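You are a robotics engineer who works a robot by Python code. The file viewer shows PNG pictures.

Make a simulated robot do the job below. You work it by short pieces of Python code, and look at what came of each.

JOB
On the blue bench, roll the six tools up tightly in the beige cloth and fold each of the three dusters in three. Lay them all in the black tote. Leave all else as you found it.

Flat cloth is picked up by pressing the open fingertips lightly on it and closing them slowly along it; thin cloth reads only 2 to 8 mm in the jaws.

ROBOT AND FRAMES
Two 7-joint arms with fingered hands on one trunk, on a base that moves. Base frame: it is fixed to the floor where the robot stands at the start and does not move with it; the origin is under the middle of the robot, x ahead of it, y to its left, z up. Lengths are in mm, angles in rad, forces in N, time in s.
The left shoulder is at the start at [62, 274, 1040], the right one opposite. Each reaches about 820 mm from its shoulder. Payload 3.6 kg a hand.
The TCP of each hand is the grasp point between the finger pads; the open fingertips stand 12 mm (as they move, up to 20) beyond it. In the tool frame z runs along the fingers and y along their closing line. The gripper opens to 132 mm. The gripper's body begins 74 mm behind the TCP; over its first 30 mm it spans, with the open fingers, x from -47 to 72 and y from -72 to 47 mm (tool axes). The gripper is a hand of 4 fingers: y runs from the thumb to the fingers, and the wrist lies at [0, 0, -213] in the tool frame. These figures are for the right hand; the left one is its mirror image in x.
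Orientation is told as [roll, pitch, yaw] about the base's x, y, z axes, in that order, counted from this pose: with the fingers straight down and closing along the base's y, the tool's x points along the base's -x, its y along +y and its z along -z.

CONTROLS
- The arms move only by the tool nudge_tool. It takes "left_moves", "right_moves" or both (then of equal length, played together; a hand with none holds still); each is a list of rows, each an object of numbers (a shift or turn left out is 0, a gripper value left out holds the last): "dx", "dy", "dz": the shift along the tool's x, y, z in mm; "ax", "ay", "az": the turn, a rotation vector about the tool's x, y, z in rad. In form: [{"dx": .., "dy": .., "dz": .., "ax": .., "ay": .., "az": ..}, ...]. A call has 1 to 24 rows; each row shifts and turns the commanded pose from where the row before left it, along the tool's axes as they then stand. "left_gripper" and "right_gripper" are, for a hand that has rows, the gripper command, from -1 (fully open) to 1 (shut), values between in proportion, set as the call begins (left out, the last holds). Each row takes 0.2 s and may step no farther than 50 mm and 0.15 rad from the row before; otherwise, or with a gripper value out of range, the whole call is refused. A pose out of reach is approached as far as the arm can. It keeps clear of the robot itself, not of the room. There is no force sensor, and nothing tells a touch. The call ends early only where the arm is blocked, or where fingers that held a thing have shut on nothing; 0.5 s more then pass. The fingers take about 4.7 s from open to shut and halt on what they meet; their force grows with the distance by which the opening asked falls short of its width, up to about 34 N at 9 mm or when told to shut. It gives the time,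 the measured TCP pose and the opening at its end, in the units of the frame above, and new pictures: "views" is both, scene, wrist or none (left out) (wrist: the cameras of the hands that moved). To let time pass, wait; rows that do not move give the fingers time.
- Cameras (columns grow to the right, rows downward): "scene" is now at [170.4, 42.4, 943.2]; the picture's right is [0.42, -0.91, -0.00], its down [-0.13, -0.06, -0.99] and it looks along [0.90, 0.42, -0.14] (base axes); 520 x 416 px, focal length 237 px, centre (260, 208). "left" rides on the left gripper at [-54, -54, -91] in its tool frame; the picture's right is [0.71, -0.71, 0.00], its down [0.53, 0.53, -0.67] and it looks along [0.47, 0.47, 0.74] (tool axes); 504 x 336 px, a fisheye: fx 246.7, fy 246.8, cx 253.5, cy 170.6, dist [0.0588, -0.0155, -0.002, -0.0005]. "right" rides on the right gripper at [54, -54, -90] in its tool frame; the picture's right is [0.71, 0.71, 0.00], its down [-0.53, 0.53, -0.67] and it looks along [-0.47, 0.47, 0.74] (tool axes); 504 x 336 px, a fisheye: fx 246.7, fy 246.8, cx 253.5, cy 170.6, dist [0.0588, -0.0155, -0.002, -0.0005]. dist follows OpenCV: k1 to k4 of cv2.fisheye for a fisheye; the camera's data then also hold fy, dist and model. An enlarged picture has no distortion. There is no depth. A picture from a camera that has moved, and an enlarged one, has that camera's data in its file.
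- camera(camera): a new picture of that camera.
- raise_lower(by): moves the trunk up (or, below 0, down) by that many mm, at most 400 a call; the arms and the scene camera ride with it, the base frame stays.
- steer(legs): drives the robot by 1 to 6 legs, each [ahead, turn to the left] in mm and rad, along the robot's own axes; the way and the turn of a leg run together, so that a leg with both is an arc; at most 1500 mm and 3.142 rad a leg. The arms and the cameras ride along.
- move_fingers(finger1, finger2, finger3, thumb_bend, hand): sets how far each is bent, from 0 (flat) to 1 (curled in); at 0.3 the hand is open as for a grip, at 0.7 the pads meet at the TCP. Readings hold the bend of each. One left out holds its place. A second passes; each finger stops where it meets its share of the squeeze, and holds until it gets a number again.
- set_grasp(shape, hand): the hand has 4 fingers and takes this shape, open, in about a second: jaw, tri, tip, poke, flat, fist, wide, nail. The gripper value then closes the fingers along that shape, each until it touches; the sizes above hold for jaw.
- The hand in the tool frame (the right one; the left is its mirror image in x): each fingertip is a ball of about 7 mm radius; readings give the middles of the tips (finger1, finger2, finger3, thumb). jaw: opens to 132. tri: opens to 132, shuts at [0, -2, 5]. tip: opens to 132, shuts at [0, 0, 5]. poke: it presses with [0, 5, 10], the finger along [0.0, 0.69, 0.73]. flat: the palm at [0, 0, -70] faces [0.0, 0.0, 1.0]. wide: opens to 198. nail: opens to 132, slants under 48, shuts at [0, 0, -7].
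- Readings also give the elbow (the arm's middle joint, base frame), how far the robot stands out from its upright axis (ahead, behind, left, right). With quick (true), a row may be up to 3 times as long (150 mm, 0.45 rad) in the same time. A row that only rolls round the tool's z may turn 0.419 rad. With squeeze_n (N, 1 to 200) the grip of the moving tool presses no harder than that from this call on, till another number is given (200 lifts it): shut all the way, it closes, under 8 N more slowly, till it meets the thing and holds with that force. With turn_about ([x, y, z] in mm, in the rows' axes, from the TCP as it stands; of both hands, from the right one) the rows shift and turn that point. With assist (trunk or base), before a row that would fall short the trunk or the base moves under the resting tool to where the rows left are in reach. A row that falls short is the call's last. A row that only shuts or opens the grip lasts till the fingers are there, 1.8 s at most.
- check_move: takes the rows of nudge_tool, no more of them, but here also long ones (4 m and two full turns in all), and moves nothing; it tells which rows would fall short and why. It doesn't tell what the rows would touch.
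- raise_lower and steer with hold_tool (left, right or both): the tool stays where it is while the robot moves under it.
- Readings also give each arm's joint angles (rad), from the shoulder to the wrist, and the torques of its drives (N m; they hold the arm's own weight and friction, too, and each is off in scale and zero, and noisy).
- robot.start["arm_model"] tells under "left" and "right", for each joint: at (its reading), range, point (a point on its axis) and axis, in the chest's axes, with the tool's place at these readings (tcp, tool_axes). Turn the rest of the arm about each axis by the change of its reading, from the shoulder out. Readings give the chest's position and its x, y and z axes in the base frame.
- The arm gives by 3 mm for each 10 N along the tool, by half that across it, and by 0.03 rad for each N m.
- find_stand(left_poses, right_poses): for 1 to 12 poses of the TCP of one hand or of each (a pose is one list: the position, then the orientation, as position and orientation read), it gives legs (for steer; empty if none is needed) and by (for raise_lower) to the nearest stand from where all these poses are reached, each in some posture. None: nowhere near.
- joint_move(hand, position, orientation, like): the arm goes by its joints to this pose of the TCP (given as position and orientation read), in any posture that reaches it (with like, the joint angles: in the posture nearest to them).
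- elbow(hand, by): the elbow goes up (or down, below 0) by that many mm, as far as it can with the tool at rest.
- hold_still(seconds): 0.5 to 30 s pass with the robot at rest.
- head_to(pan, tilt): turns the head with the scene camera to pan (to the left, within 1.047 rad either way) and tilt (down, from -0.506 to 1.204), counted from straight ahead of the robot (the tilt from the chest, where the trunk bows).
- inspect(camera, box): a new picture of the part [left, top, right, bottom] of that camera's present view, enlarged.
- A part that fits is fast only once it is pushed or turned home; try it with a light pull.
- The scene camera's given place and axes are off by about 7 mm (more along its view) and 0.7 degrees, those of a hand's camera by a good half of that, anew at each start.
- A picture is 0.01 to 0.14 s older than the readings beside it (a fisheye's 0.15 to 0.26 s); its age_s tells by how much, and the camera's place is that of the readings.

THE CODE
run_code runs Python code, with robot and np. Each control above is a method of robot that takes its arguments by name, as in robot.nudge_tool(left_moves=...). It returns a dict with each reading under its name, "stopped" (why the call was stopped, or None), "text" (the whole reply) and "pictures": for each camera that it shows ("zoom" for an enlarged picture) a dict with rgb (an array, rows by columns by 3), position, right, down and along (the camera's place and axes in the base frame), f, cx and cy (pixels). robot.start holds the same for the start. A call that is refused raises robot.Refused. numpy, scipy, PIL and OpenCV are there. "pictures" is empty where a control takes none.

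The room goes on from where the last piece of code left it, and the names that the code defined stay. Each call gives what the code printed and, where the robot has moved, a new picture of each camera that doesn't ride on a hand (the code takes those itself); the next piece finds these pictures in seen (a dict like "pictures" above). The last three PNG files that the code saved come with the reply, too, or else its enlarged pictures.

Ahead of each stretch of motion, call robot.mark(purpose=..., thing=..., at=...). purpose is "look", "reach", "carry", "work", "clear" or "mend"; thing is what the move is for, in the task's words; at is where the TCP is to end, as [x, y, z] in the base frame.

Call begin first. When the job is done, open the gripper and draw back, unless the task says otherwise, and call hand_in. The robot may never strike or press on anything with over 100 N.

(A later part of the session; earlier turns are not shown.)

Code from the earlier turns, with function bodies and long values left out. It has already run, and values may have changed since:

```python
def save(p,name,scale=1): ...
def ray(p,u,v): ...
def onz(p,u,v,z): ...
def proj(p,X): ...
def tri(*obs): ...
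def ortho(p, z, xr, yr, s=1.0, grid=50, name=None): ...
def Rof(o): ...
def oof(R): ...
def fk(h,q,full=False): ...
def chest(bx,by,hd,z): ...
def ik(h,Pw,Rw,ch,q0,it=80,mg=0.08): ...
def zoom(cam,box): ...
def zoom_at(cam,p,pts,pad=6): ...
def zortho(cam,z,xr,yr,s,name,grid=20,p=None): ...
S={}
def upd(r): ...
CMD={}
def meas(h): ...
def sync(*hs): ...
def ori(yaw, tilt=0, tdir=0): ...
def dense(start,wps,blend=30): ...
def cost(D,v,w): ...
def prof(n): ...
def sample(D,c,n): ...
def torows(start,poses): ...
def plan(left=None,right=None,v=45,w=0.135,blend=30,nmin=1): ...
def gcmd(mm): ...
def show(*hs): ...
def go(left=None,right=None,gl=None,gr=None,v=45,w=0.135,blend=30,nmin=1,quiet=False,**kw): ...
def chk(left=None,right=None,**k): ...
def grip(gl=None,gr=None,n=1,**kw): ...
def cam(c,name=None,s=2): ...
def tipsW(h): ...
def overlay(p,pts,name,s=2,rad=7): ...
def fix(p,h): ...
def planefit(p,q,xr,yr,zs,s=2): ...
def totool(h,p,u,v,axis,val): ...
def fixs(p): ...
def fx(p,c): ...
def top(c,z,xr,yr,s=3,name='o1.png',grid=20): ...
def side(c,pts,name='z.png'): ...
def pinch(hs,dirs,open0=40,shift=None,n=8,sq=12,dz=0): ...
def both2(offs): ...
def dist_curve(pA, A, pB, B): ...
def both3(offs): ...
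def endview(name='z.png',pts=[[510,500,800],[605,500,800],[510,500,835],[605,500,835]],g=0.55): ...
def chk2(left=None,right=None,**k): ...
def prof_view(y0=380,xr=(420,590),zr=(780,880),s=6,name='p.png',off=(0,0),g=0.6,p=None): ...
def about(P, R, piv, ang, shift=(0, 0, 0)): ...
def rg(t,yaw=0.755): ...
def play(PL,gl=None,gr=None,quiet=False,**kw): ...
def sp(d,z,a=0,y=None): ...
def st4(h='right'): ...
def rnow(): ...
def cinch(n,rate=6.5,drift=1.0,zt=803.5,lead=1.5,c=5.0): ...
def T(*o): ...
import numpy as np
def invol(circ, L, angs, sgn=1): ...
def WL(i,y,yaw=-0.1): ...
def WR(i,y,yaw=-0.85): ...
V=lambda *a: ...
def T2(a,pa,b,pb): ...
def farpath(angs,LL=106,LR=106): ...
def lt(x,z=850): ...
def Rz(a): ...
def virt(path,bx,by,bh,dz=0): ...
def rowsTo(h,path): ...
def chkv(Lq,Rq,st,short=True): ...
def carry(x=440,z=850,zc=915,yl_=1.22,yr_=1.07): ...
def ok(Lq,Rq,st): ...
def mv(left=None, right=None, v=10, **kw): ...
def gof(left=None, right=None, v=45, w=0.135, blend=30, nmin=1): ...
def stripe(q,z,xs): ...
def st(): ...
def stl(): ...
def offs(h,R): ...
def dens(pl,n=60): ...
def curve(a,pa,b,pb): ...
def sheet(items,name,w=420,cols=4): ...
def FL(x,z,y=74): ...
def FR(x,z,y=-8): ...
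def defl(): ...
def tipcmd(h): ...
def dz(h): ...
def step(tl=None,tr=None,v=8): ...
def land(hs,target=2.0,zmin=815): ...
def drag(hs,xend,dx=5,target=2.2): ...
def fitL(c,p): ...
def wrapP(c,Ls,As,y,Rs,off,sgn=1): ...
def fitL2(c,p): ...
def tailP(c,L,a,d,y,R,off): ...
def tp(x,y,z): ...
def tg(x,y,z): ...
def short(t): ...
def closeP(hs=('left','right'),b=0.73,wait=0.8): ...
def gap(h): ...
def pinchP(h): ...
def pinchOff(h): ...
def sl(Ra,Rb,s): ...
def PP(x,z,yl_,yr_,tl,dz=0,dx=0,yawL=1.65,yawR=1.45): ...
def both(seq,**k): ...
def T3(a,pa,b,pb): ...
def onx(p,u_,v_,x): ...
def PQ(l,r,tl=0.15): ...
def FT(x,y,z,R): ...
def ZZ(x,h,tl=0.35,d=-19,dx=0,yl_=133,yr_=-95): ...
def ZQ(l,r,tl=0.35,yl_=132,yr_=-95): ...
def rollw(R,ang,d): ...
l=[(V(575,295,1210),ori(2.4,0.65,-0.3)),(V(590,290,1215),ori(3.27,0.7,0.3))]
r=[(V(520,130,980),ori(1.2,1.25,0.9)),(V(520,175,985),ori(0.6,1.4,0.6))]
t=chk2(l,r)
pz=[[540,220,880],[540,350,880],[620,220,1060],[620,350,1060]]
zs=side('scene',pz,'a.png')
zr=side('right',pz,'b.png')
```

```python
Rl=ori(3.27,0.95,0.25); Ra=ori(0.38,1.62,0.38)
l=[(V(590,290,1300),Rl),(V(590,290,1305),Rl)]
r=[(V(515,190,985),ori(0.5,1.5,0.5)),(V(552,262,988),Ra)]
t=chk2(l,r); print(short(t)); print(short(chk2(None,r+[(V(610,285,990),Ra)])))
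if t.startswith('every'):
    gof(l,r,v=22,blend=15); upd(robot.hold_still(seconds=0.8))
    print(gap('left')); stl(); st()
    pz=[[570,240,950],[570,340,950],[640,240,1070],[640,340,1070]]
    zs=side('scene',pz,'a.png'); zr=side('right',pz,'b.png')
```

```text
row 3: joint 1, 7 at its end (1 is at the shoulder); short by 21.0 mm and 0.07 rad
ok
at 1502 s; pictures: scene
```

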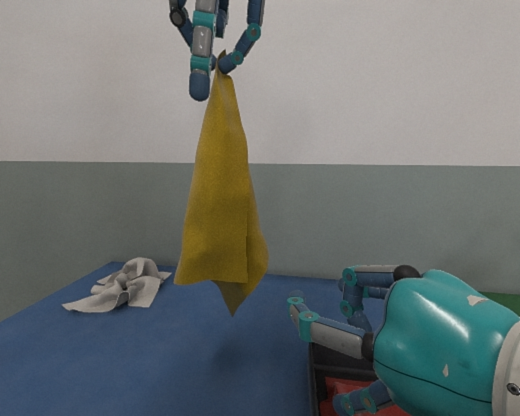

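```python
print(S['left_joint angles'],S['trunk travel left (down, up)'],S['left_elbow'],S['right_elbow'])
for Z in (1265,1300):
  for yw,tl,td in ((3.27,1.2,0.2),(3.27,1.45,0.15),(3.1,1.2,0.0),(3.0,1.0,0.0),(3.27,1.1,0.5)):
    print(Z,yw,tl,td,short(chk2([(V(590,290,1225),ori(yw,tl,td)),(V(590,290,Z),ori(yw,tl,td))],None)))
```

```text
[2.85, 0.494, -2.36, 1.848, -1.016, 0.838, 3.016] [-462.0, 214.0] [271.0, 425.8, 1510.9] [214.8, -162.0, 888.9]
1265 3.27 1.2 0.2 row 2: joint 1, 7 at its end (1 is at the shoulder); short by 2.0 mm and 0.122 rad
1265 3.27 1.45 0.15 row 2: joint 1, 7 at its end (1 is at the shoulder); short by 2.0 mm and 0.122 rad
1265 3.1 1.2 0.0 row 2: joint 1, 7 at its end (1 is at the shoulder); short by 2.0 mm and 0.087 rad
1265 3.0 1.0 0.0 row 2: joint 1, 7 at its end (1 is at the shoulder); short by 1.0 mm and 0.052 rad
1265 3.27 1.1 0.5 row 2: joint 1, 7 at its end (1 is at the shoulder); short by 1.0 mm and 0.052 rad
1300 3.27 1.2 0.2 row 2: joint 1, 7 at its end (1 is at the shoulder); short by 2.0 mm and 0.122 rad
1300 3.27 1.45 0.15 row 2: joint 1, 7 at its end (1 is at the shoulder); short by 1.0 mm and 0.122 rad
1300 3.1 1.2 0.0 row 2: joint 1, 7 at its end (1 is at the shoulder); short by 2.0 mm and 0.122 rad
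1300 3.0 1.0 0.0 row 2: joint 1, 7 at its end (1 is at the shoulder); short by 2.0 mm and 0.07 rad
1300 3.27 1.1 0.5 row 2: joint 1, 7 at its end (1 is at the shoulder); short by 1.0 mm and 0.052 rad
at 1502 s; pictures: scene
```

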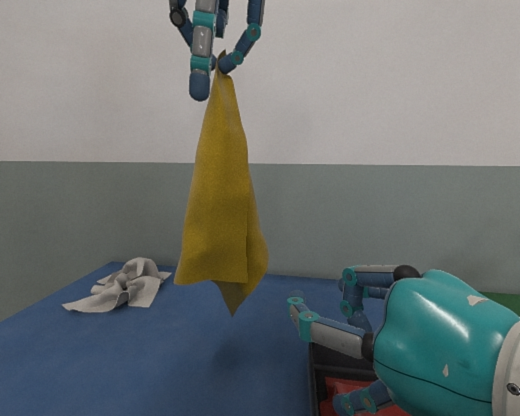

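```python
for Z in (1300,):
  for yw,tl,td in ((2.8,0.7,0.0),(2.6,0.7,-0.3),(2.6,0.9,-0.45),(2.4,0.9,-0.6),(2.8,0.9,-0.3)):
    print(Z,yw,tl,td,short(chk2([(V(590,290,1235),ori(yw+0.1,0.7,0.1)),(V(590,290,Z),ori(yw,tl,td))],None)))
```

```text
1300 2.8 0.7 0.0 ok
1300 2.6 0.7 -0.3 ok
1300 2.6 0.9 -0.45 ok
1300 2.4 0.9 -0.6 ok
1300 2.8 0.9 -0.3 ok
at 1502 s; pictures: scene
```

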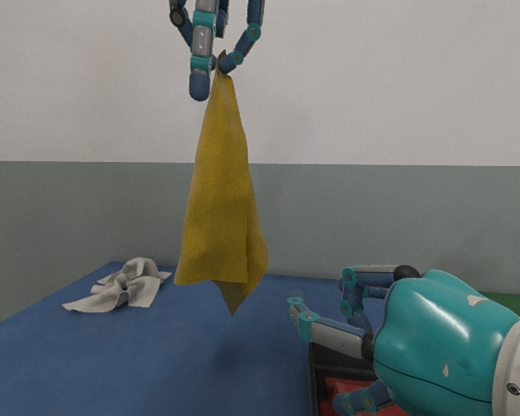

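```python
Rl=ori(2.8,0.7,-0.17); Ra=ori(0.5,1.62,0.5)
l=[(V(590,290,1235),ori(2.9,0.7,0.0)),(V(590,290,1297),Rl),(V(590,290,1302),Rl)]
r=[(V(518,178,985),ori(0.58,1.45,0.58)),(V(520,195,985),ori(0.55,1.55,0.55)),(V(552,242,986),Ra)]
t=chk2(l,r); print(short(t))
if t.startswith('every'):
    gof(l,r,v=20,w=0.1,blend=12); upd(robot.hold_still(seconds=0.8))
    print(gap('left')); stl(); st()
    pz=[[570,240,950],[570,340,950],[640,240,1070],[640,340,1070]]
    zs=side('scene',pz,'a.png'); zr=side('right',pz,'b.png')
```

```text
ok
12.9
L cmd [ 590.  290. 1302.] err [1.3 0.9 1.3] [0.04, 0.7, 1.0, 0.7] [[592.0, 284.0, 1299.0], [595.0, 296.0, 1301.0]]
cmd [552. 242. 986.] err [1.8 0.8 0.7] [0.0, 0.56, 1.0, 0.57] [[543.0, 271.0, 987.0], [572.0, 220.0, 987.0]]
at 1506 s; pictures: scene, a.png, b.png
```

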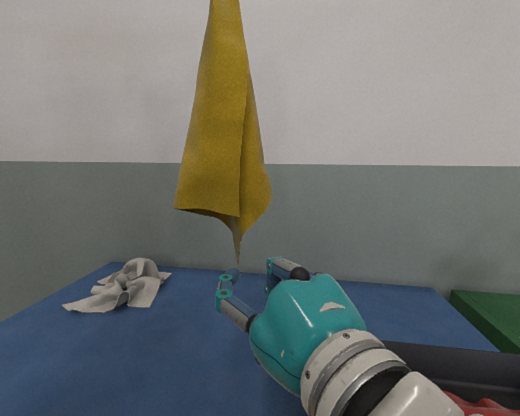

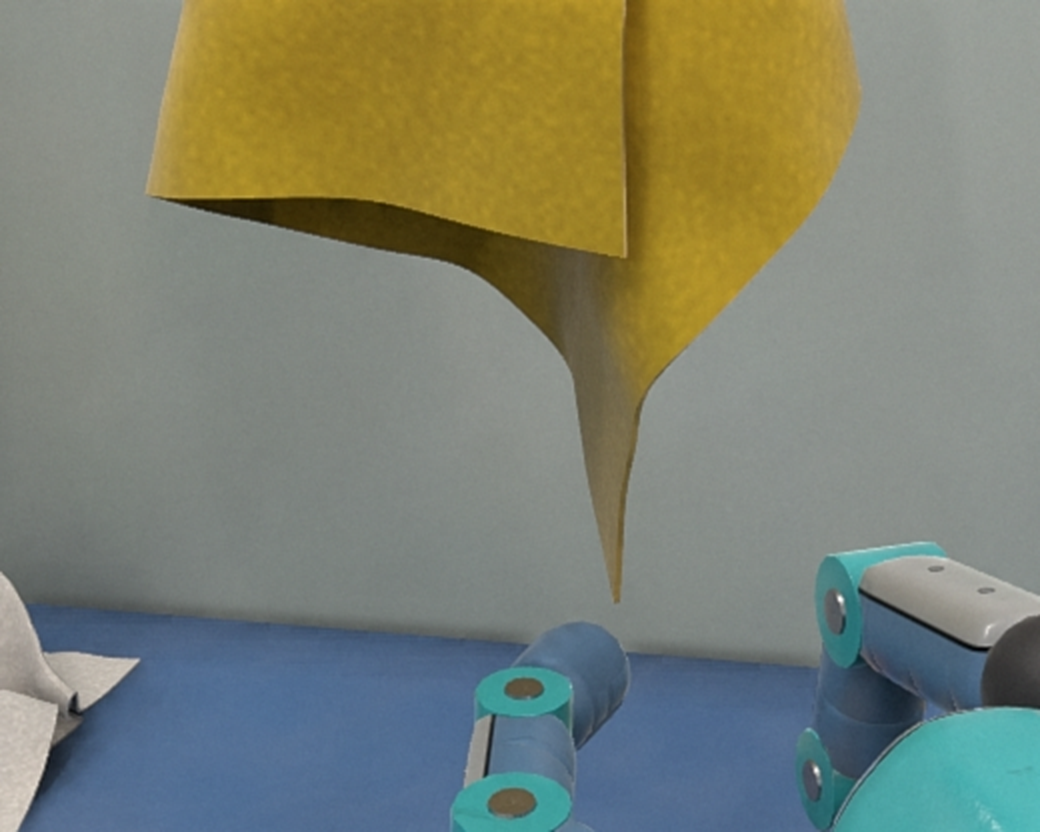

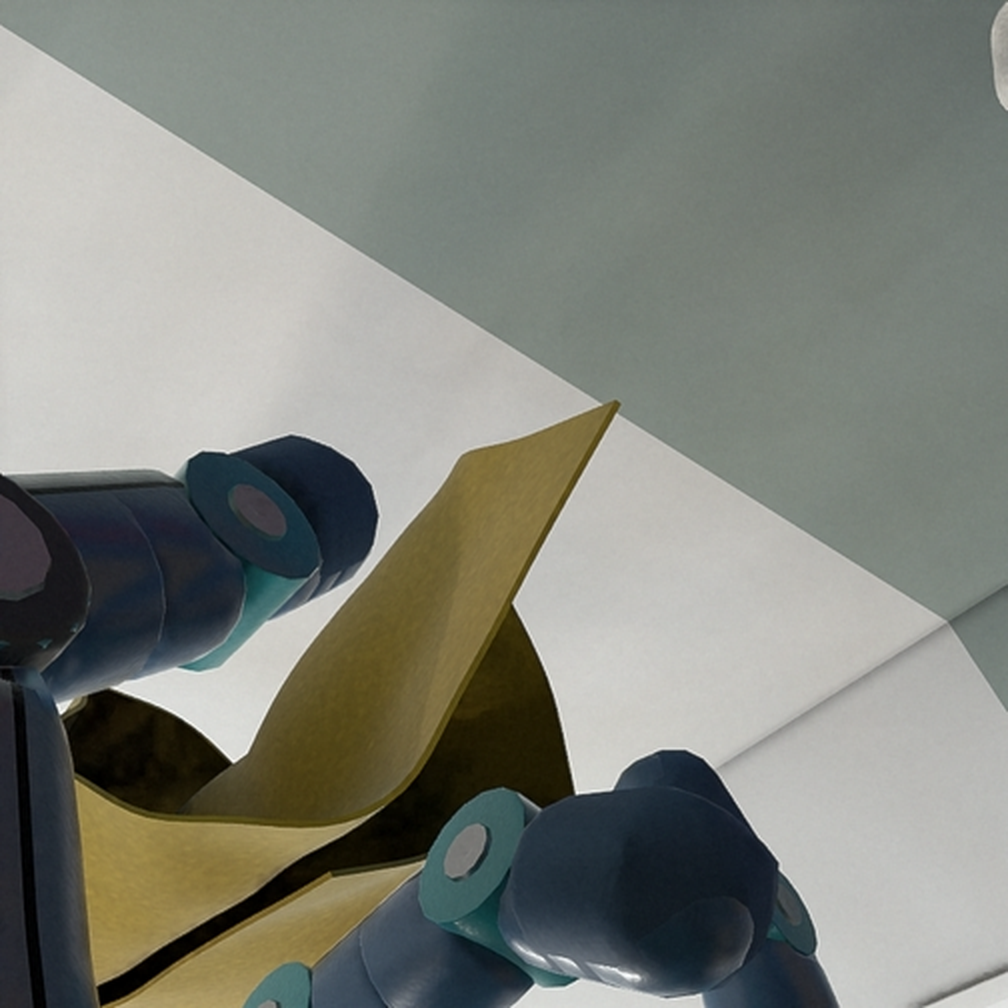

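```python
print('bottom',T2(zs,(618,603),zr,(618,402)))
curve(zs,[(622,540),(630,470),(642,405),(690,340)],zr,[(618,402),(510,605),(430,750),(390,800),(330,822),(160,818),(80,775)])
curve(zs,[(598,500),(585,440),(572,372)],zr,[(618,402),(530,437),(463,455),(400,540)])
print(T2(zs,(626,256),zr,(330,872)))
```

```text
bottom (array([602.9, 274.1, 968.1]), [0.2, 0.2])
(622, 540) [588.7 270.4 987.1] [0.0, 0.0] [543. 542.]
(630, 470) [ 574.1  266.  1006. ] [0.1, 0.1] [468. 682.]
(642, 405) [ 563.1  261.5 1021.6] [0.0, 0.0] [398. 790.]
(690, 340) [ 562.6  253.8 1032.7] [0.3, 0.3] [317. 822.]
(598, 500) [614.2 280.2 984.1] [0.1, 0.1] [542. 432.]
(585, 440) [621.9 284.3 993.6] [0.1, 0.1] [503. 444.]
(572, 372) [ 630.   288.4 1005.2] [0.0, 0.0] [459. 460.]
(array([ 561. ,  264.8, 1045.7]), [1.8, 1.8])
at 1506 s; pictures: none, as the robot has not moved
```

```python
Ra=ori(0.15,1.76,0.15)
tgt=V(600,273.5,990+30)
def TPr(p,R,off=V(0,0,5)): return (p-R@off-V(1.8,0.8,0.7),R)
l=[(V(590,290,1332),Rl),(V(590,290,1332),Rl)]
r=[TPr(tgt-Ra[:,2]*38,Ra),TPr(tgt,Ra)]
t=chk2(l,r); print(short(t))
if t.startswith('every'):
    gof(l,r,v=12,w=0.1,blend=6)
    print(gap('left')); stl(); st(); print(S['right_elbow'])
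    pz=[[570,240,980],[570,320,980],[640,240,1090],[640,320,1090]]
    zs=side('scene',pz,'a.png'); zr=side('right',pz,'b.png')
```

```text
ok
12.9
L cmd [ 590.  290. 1332.] err [1.  0.7 2.1] [0.03, 0.7, 1.0, 0.7] [[591.0, 284.0, 1330.0], [595.0, 296.0, 1332.0]]
cmd [ 593.3  272.  1018.4] err [2.3 1.1 1.6] [0.0, 0.56, 1.0, 0.57] [[595.0, 303.0, 1021.0], [605.0, 246.0, 1021.0]]
[297.0, -22.9, 911.1]
at 1509 s; pictures: scene, a.png, b.png
```

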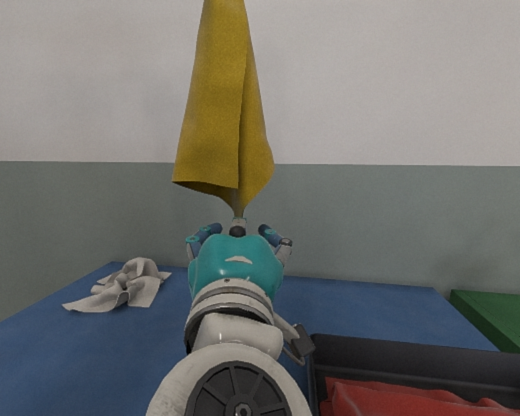

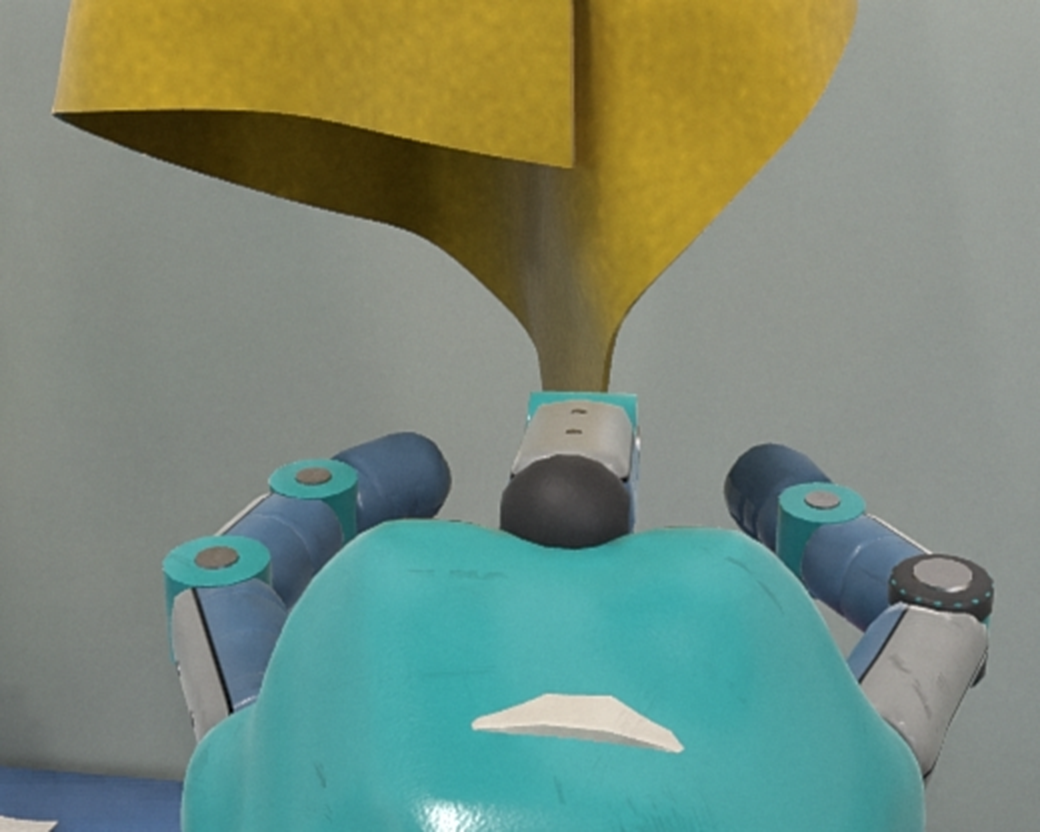

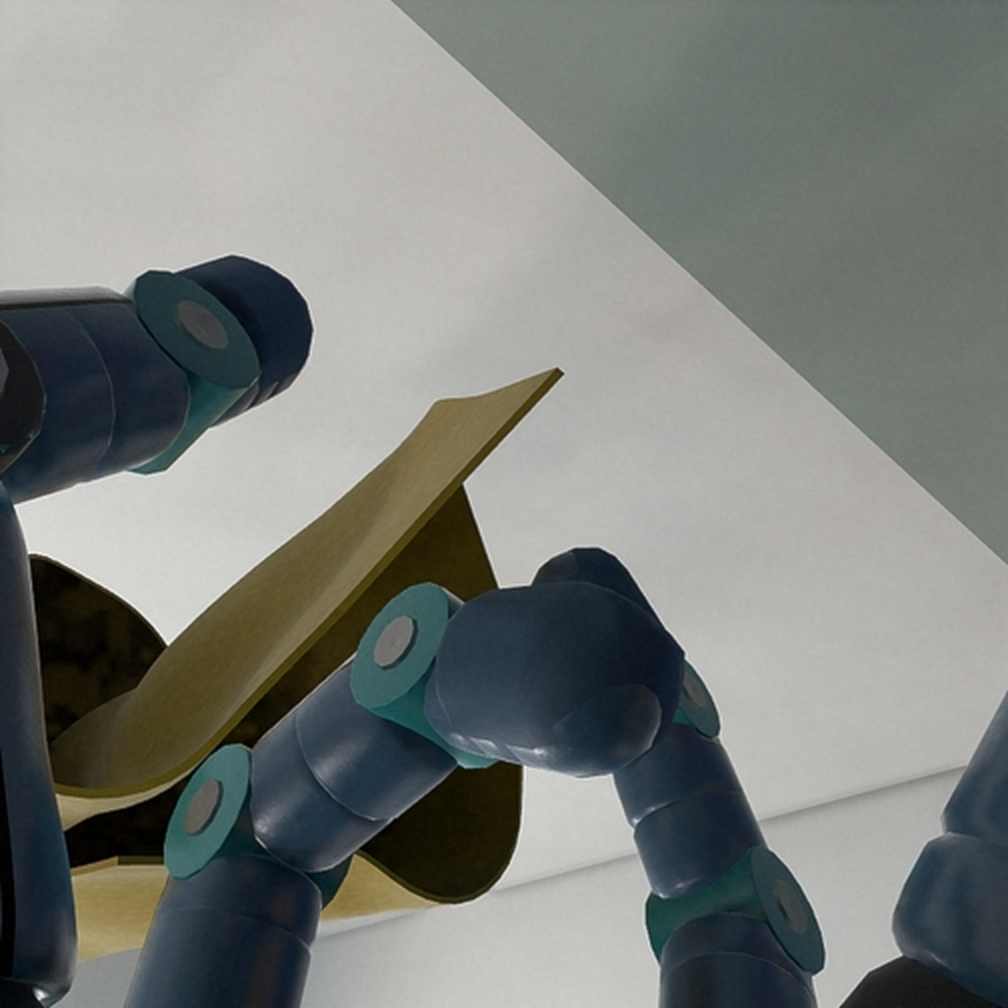

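```python
def onpl(p,u_,v_,P0_,n):
    o,d=ray(p,u_,v_); return o+d*((P0_-o)@n)/(d@n)
n=V(-np.sin(0.35),np.cos(0.35),0)
for q in [(561,372),(462,482),(330,622),(437,402)]: print(q,onpl(zr,q[0]/2,q[1]/2,V(603,274,1000),n).round(1))
print(pinchP('right').round(1))
closeP(('right',),0.73,0.9); print(gap('right'),pinchP('right').round(1)); st()
zr=side('right',[[580,260,990],[580,290,990],[625,260,1060],[625,290,1060]],'b.png');
```

```text
(561, 372) [604.8 274.7 999.8]
(462, 482) [ 591.7  269.9 1011.6]
(330, 622) [ 576.7  264.4 1027.3]
(437, 402) [ 623.6  281.5 1028. ]
[ 600.2  274.3 1020.8]
12.6 [ 600.1  276.8 1019.9]
cmd [ 593.3  272.  1018.4] err [2.8 1.3 0.9] [0.0, 0.69, 1.0, 0.72] [[601.0, 283.0, 1020.0], [599.0, 271.0, 1020.0]]
at 1511 s; pictures: scene, b.png
```

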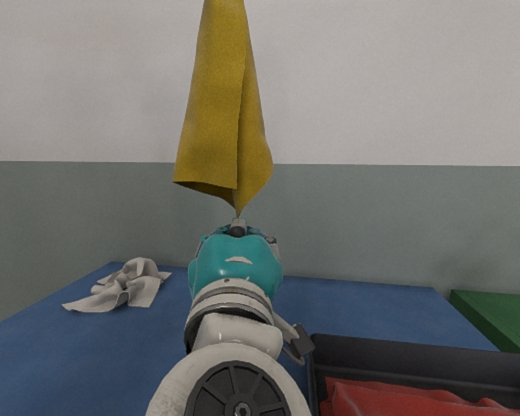

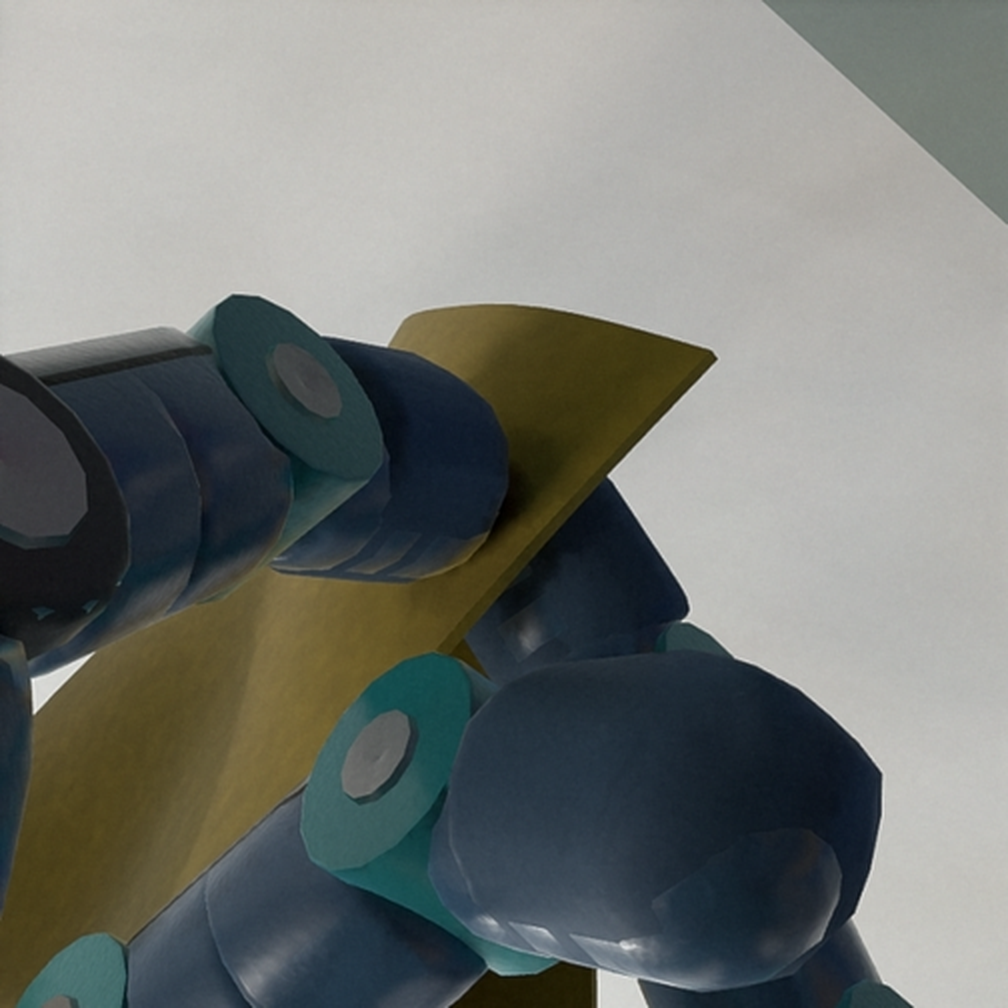

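```python
offR=pinchOff('right')
l=[(V(625,370,1280),ori(2.5,0.65,-0.3)),(V(630,430,1190),ori(2.0,0.65,-0.6)),(V(590,430,1090),ori(1.57,0.8,-1.1))]
r=[(V(595,262,1060),ori(0.35,1.35,0.3)),(V(585,230,1140),ori(0.9,0.85,0.45)),(V(560,200,1215),ori(1.52,0.55,0.5))]
t=chk2(l,r); print(t[:200])
for a,b in zip(l,r): print(np.linalg.norm(a[0]-b[0]).round())
```

```text
every row is in reach
247.0
211.0
263.0
at 1511 s; pictures: scene
```

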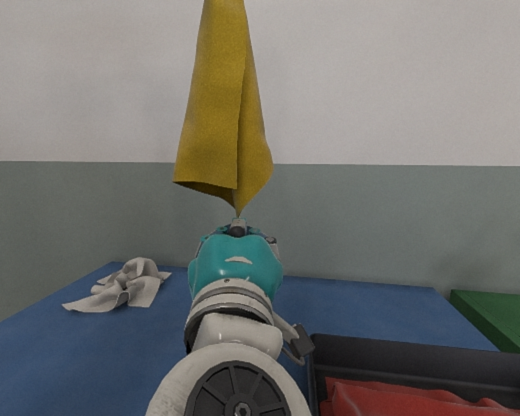

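```python
robot.mark(purpose='carry',thing='yellow duster, hang from the right hand',at=[560,200,1215])
gof(l,r,v=28,w=0.12)
print(gap('left'),gap('right')); stl(); st()
cam('scene','a.png'); cam('left','b.png');
```

```text
11.7 13.1
L cmd [ 590.  430. 1090.] err [1.2 1.  2.3] [0.03, 0.7, 1.0, 0.7] [[586.0, 428.0, 1087.0], [597.0, 430.0, 1092.0]]
cmd [ 560.  200. 1215.] err [2.6 1.1 0.8] [0.0, 0.69, 1.0, 0.72] [[558.0, 203.0, 1206.0], [566.0, 201.0, 1216.0]]
at 1516 s; pictures: scene, a.png, b.png
```

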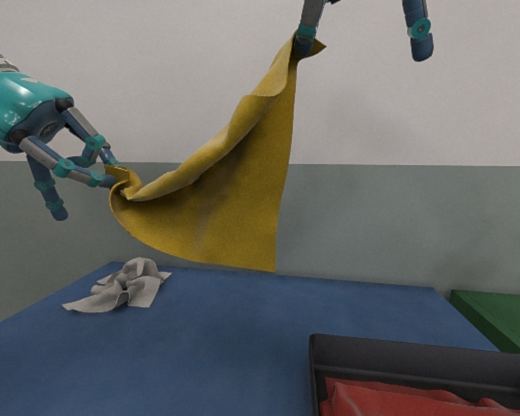

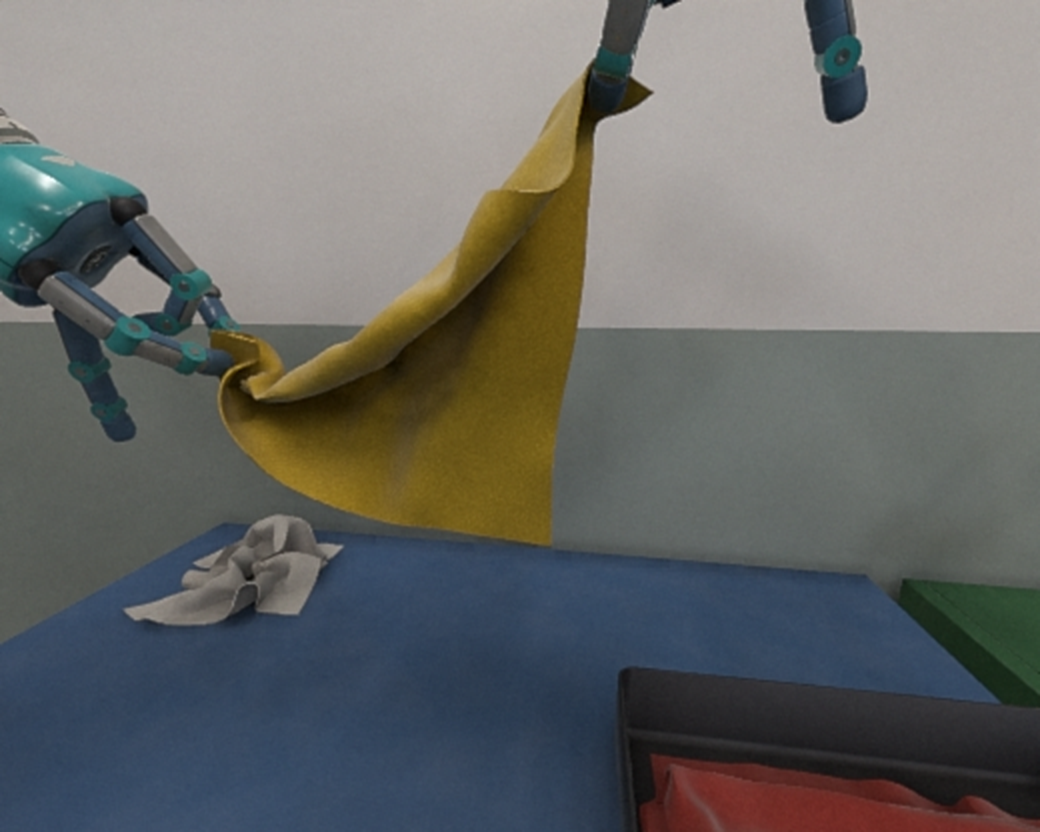

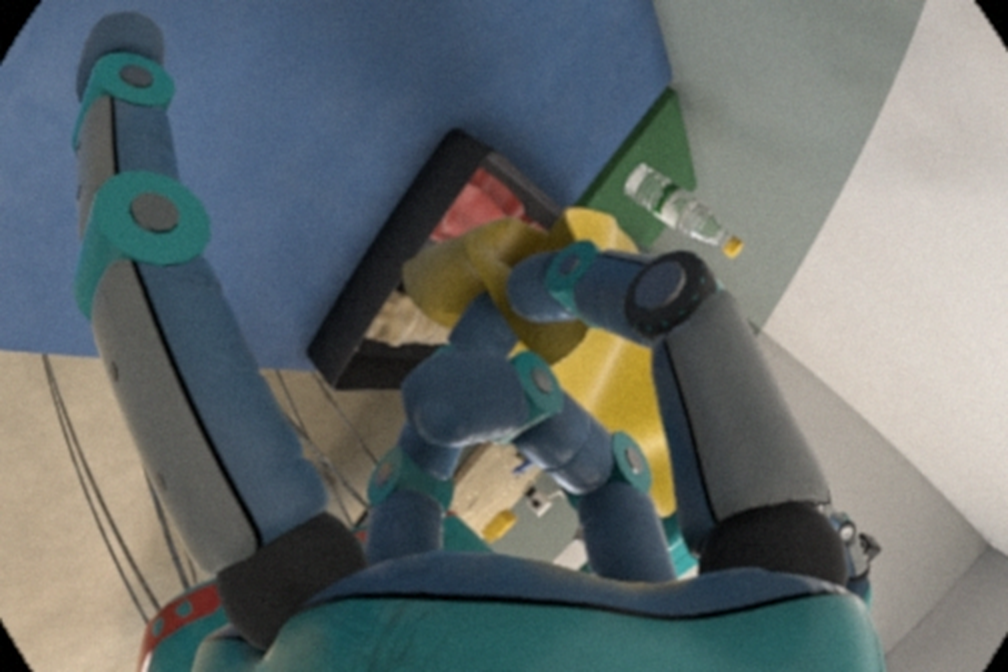

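```python
robot.mark(purpose='clear',thing='yellow duster, first corner',at=[590,430,1090])
upd(robot.move_fingers(finger2=0.57,thumb_bend=0.57,hand='left'))
upd(robot.hold_still(seconds=1.5))
print(gap('left'),gap('right'))
cam('scene','a.png'); cam('left','b.png'); cam('right','c.png');
```

```text
59.6 13.1
at 1522 s; pictures: scene, a.png, b.png, c.png
```

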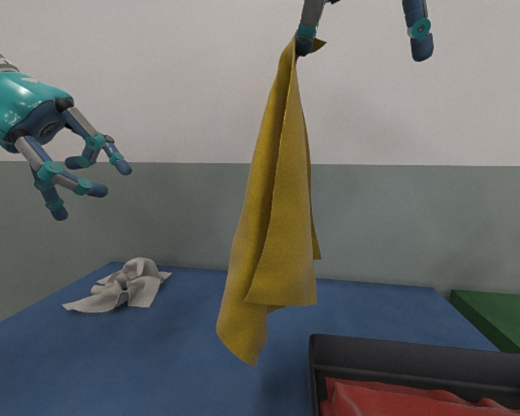

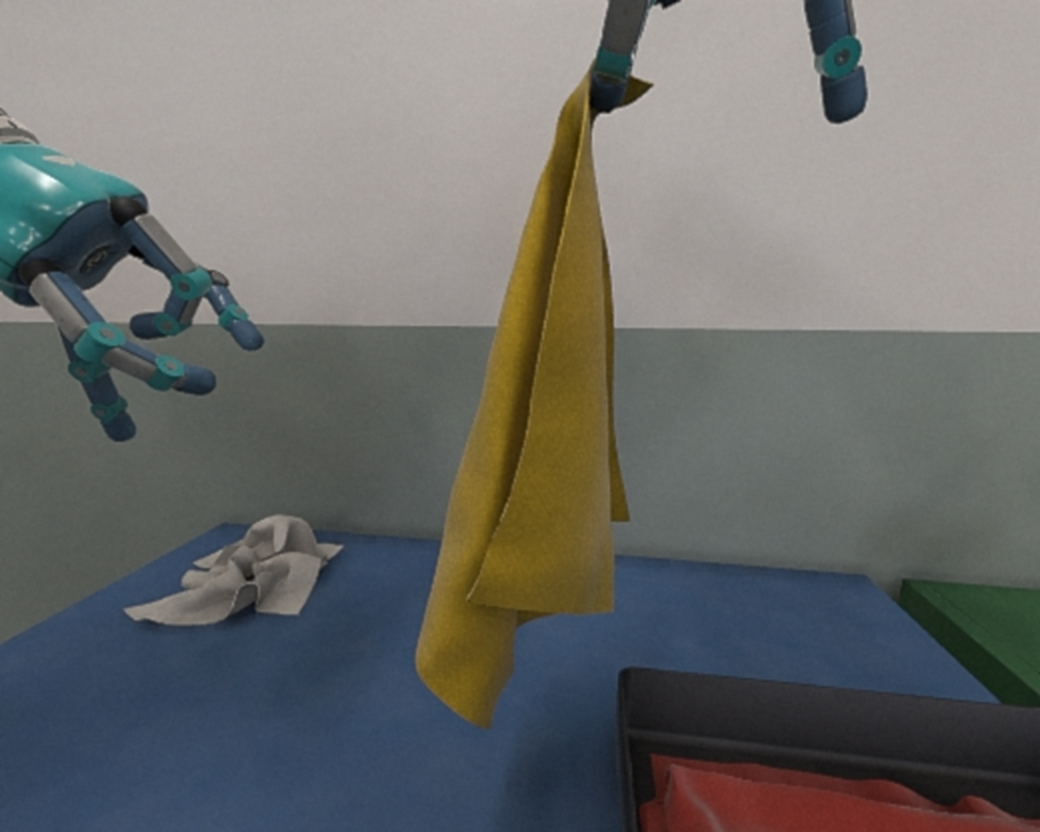

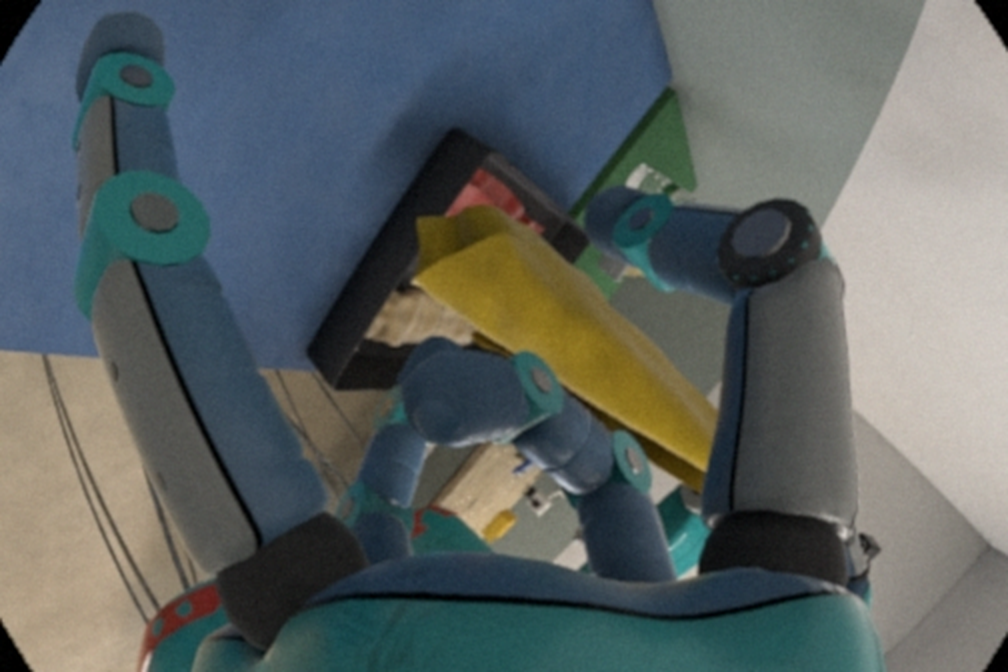

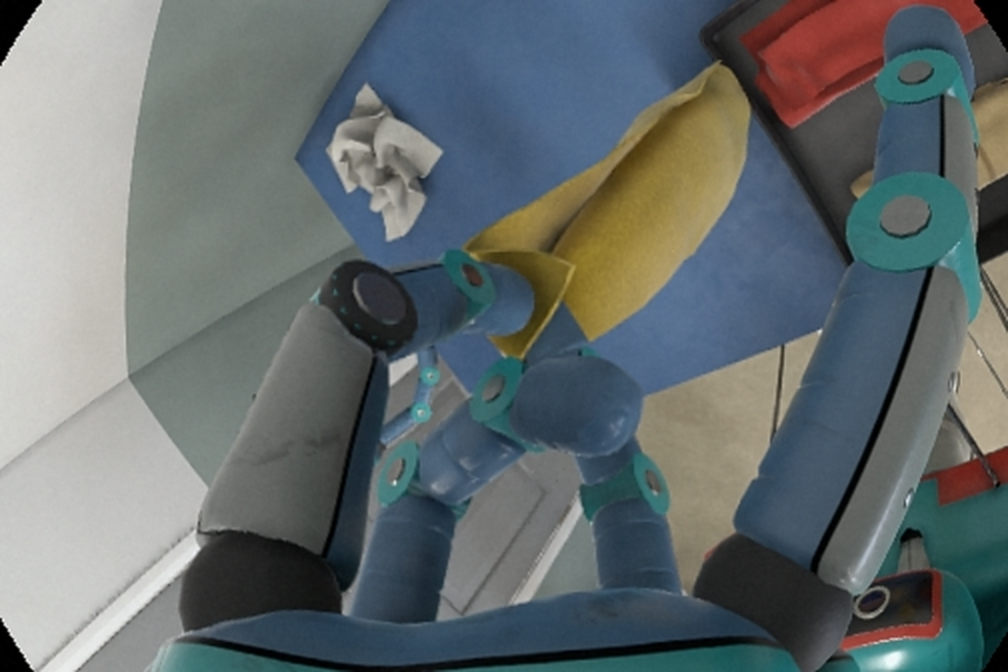

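```python
pz=[[500,190,900],[500,320,900],[600,190,1050],[600,320,1050]]
zs=side('scene',pz,'a.png'); zl=side('left',pz,'b.png'); zr=side('right',pz,'c.png')
```

```text
at 1527 s; pictures: a.png, b.png, c.png
```

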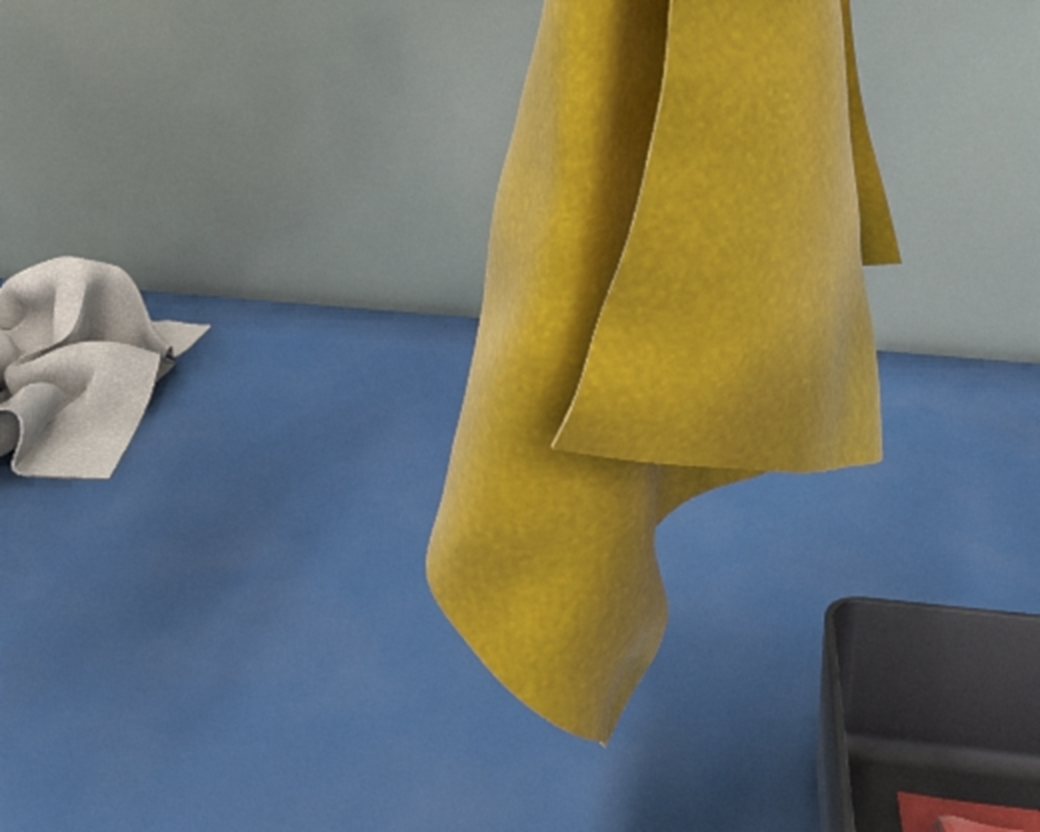

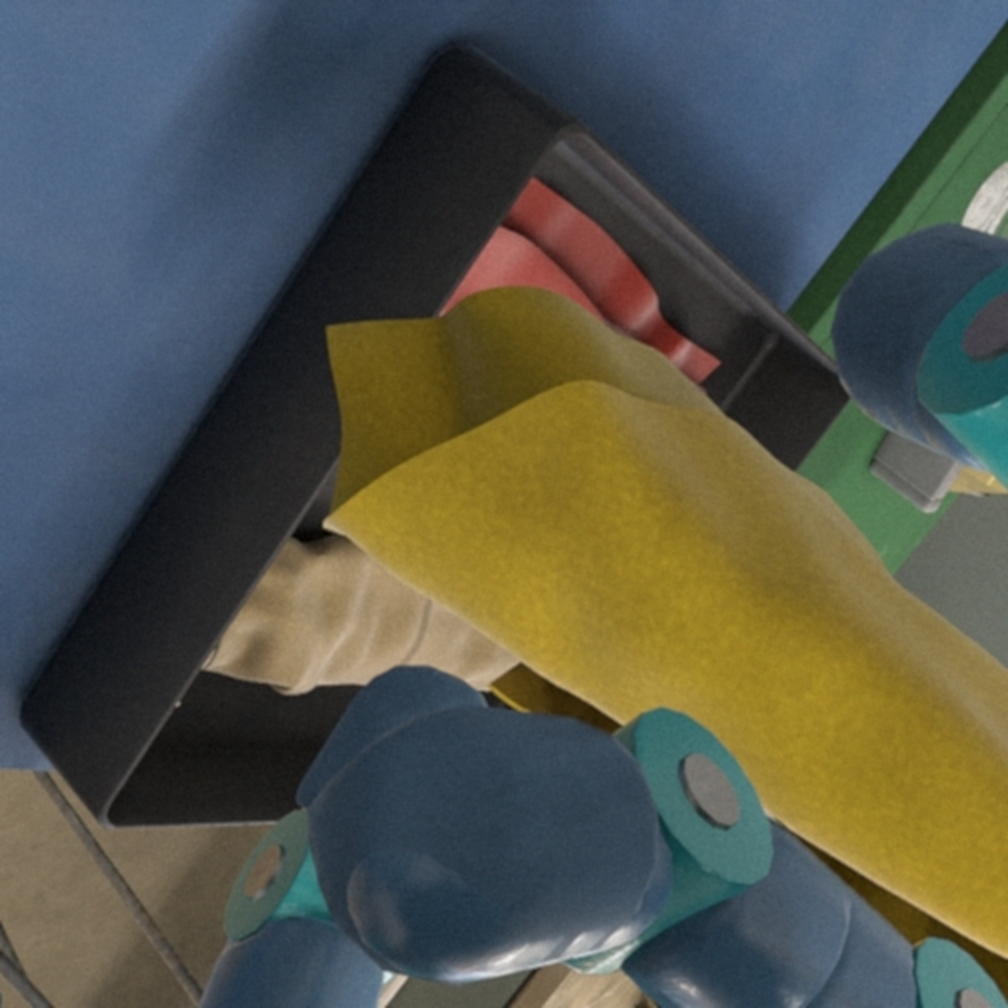

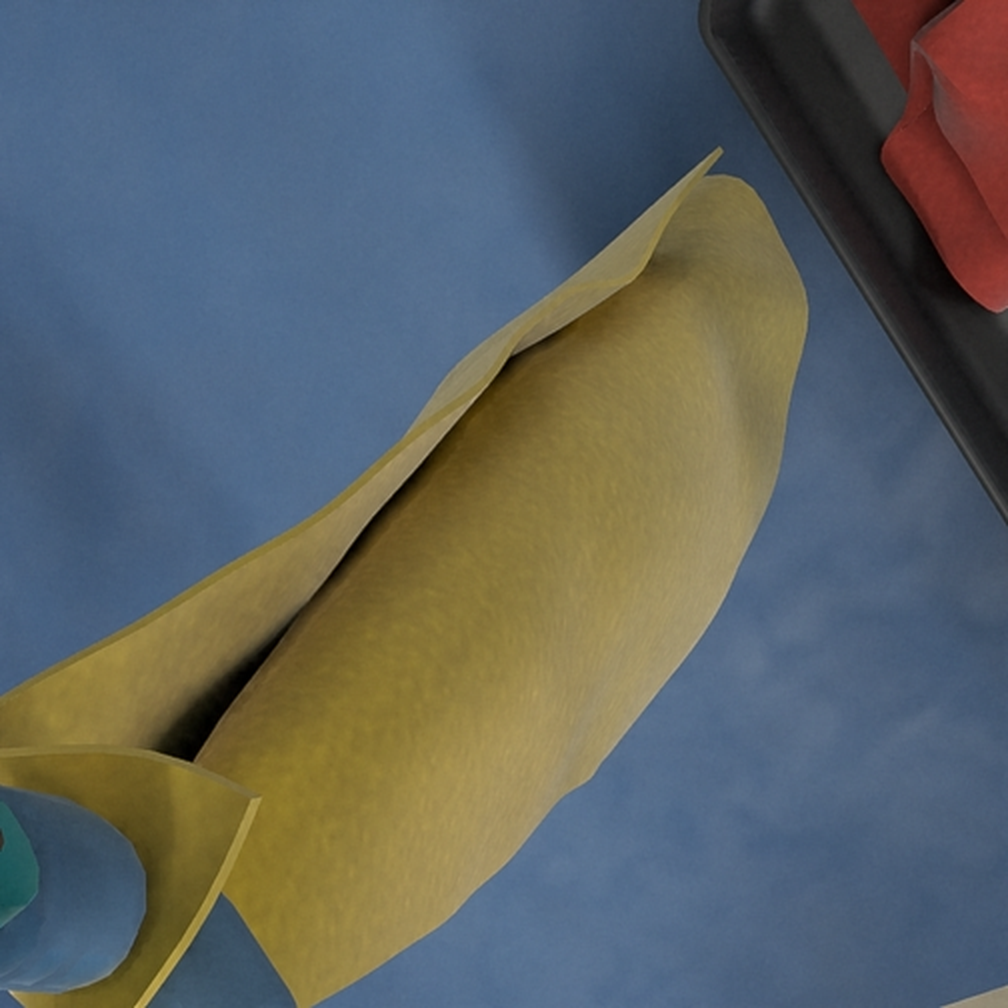

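```python
print('corner',T2(zs,(553,446),zl,(489,689)),T2(zs,(553,446),zr,(590,780)))
print('bottom',T2(zs,(605,745),zl,(327,326)))
print('fold',T2(zs,(428,570),zl,(324,524)))
print('back corner',T2(zs,(900,262),zr,(721,150)))
curve(zs,[(700,467),(790,471),(880,461)],zr,[(590,780),(660,690),(730,585),(785,450),(806,305),(770,215),(735,178)])
curve(zs,[(580,385),(610,285)],zl,[(489,689),(525,710),(650,770),(820,855),(920,930)])
```

```text
corner (array([502.8, 242.7, 985. ]), [4.1, 4.1]) (array([506.2, 250.3, 980.7]), [4.9, 4.9])
bottom (array([542.4, 235.1, 873.4]), [5.2, 5.2])
fold (array([516. , 275. , 940.9]), [2.7, 2.7])
back corner (array([596. , 161.9, 986. ]), [2.8, 2.8])
(700, 467) [523.6 214.3 964.2] [0.3, 0.3] [721. 599.]
(790, 471) [539.  193.  954.5] [0.1, 0.1] [776. 472.]
(880, 461) [563.4 170.2 943.7] [2.9, 2.9] [805. 304.]
(580, 385) [506.2 240.1 993. ] [0.2, 0.2] [505. 698.]
(610, 285) [ 510.8  234.1 1013.8] [0.1, 0.1] [584. 738.]
at 1527 s; pictures: none, as the robot has not moved
```

```python
robot.mark(purpose='reach',thing='yellow duster, neighbouring corner',at=[544,251,991])
Rb=ori(2.14,1.3,-1.0); Rh=ori(0.82,0.55,-0.2)
l=[(V(540,390,1050),sl(CMD['left'][1],Rb,0.6)),(V(505,318,1012),Rb)]
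r=[(V(560,200,1215),sl(CMD['right'][1],Rh,0.8)),(V(560,200,1215),Rh)]
t=chk2(l,r); print(short(t), short(chk2(l+[(V(542,255,992),Rb)],None)))
if t.startswith('every'):
    gof(l,r,v=16,w=0.07,blend=15)
    upd(robot.move_fingers(finger2=0.57,thumb_bend=0.60,hand='left'))
    print(gap('right')); stl(); st()
    pz=[[510,200,920],[510,310,920],[600,200,1050],[600,310,1050]]
    zs=side('scene',pz,'a.png'); zl=side('left',pz,'b.png')
```

```text
ok ok
13.1
L cmd [ 505.  318. 1012.] err [1.2 1.5 2.5] [0.03, 0.56, 1.0, 0.59] [[483.0, 300.0, 1013.0], [529.0, 329.0, 1013.0]]
cmd [ 560.  200. 1215.] err [2.5 1.2 0.5] [0.0, 0.69, 1.0, 0.72] [[560.0, 206.0, 1206.0], [565.0, 199.0, 1216.0]]
at 1531 s; pictures: scene, a.png, b.png
```

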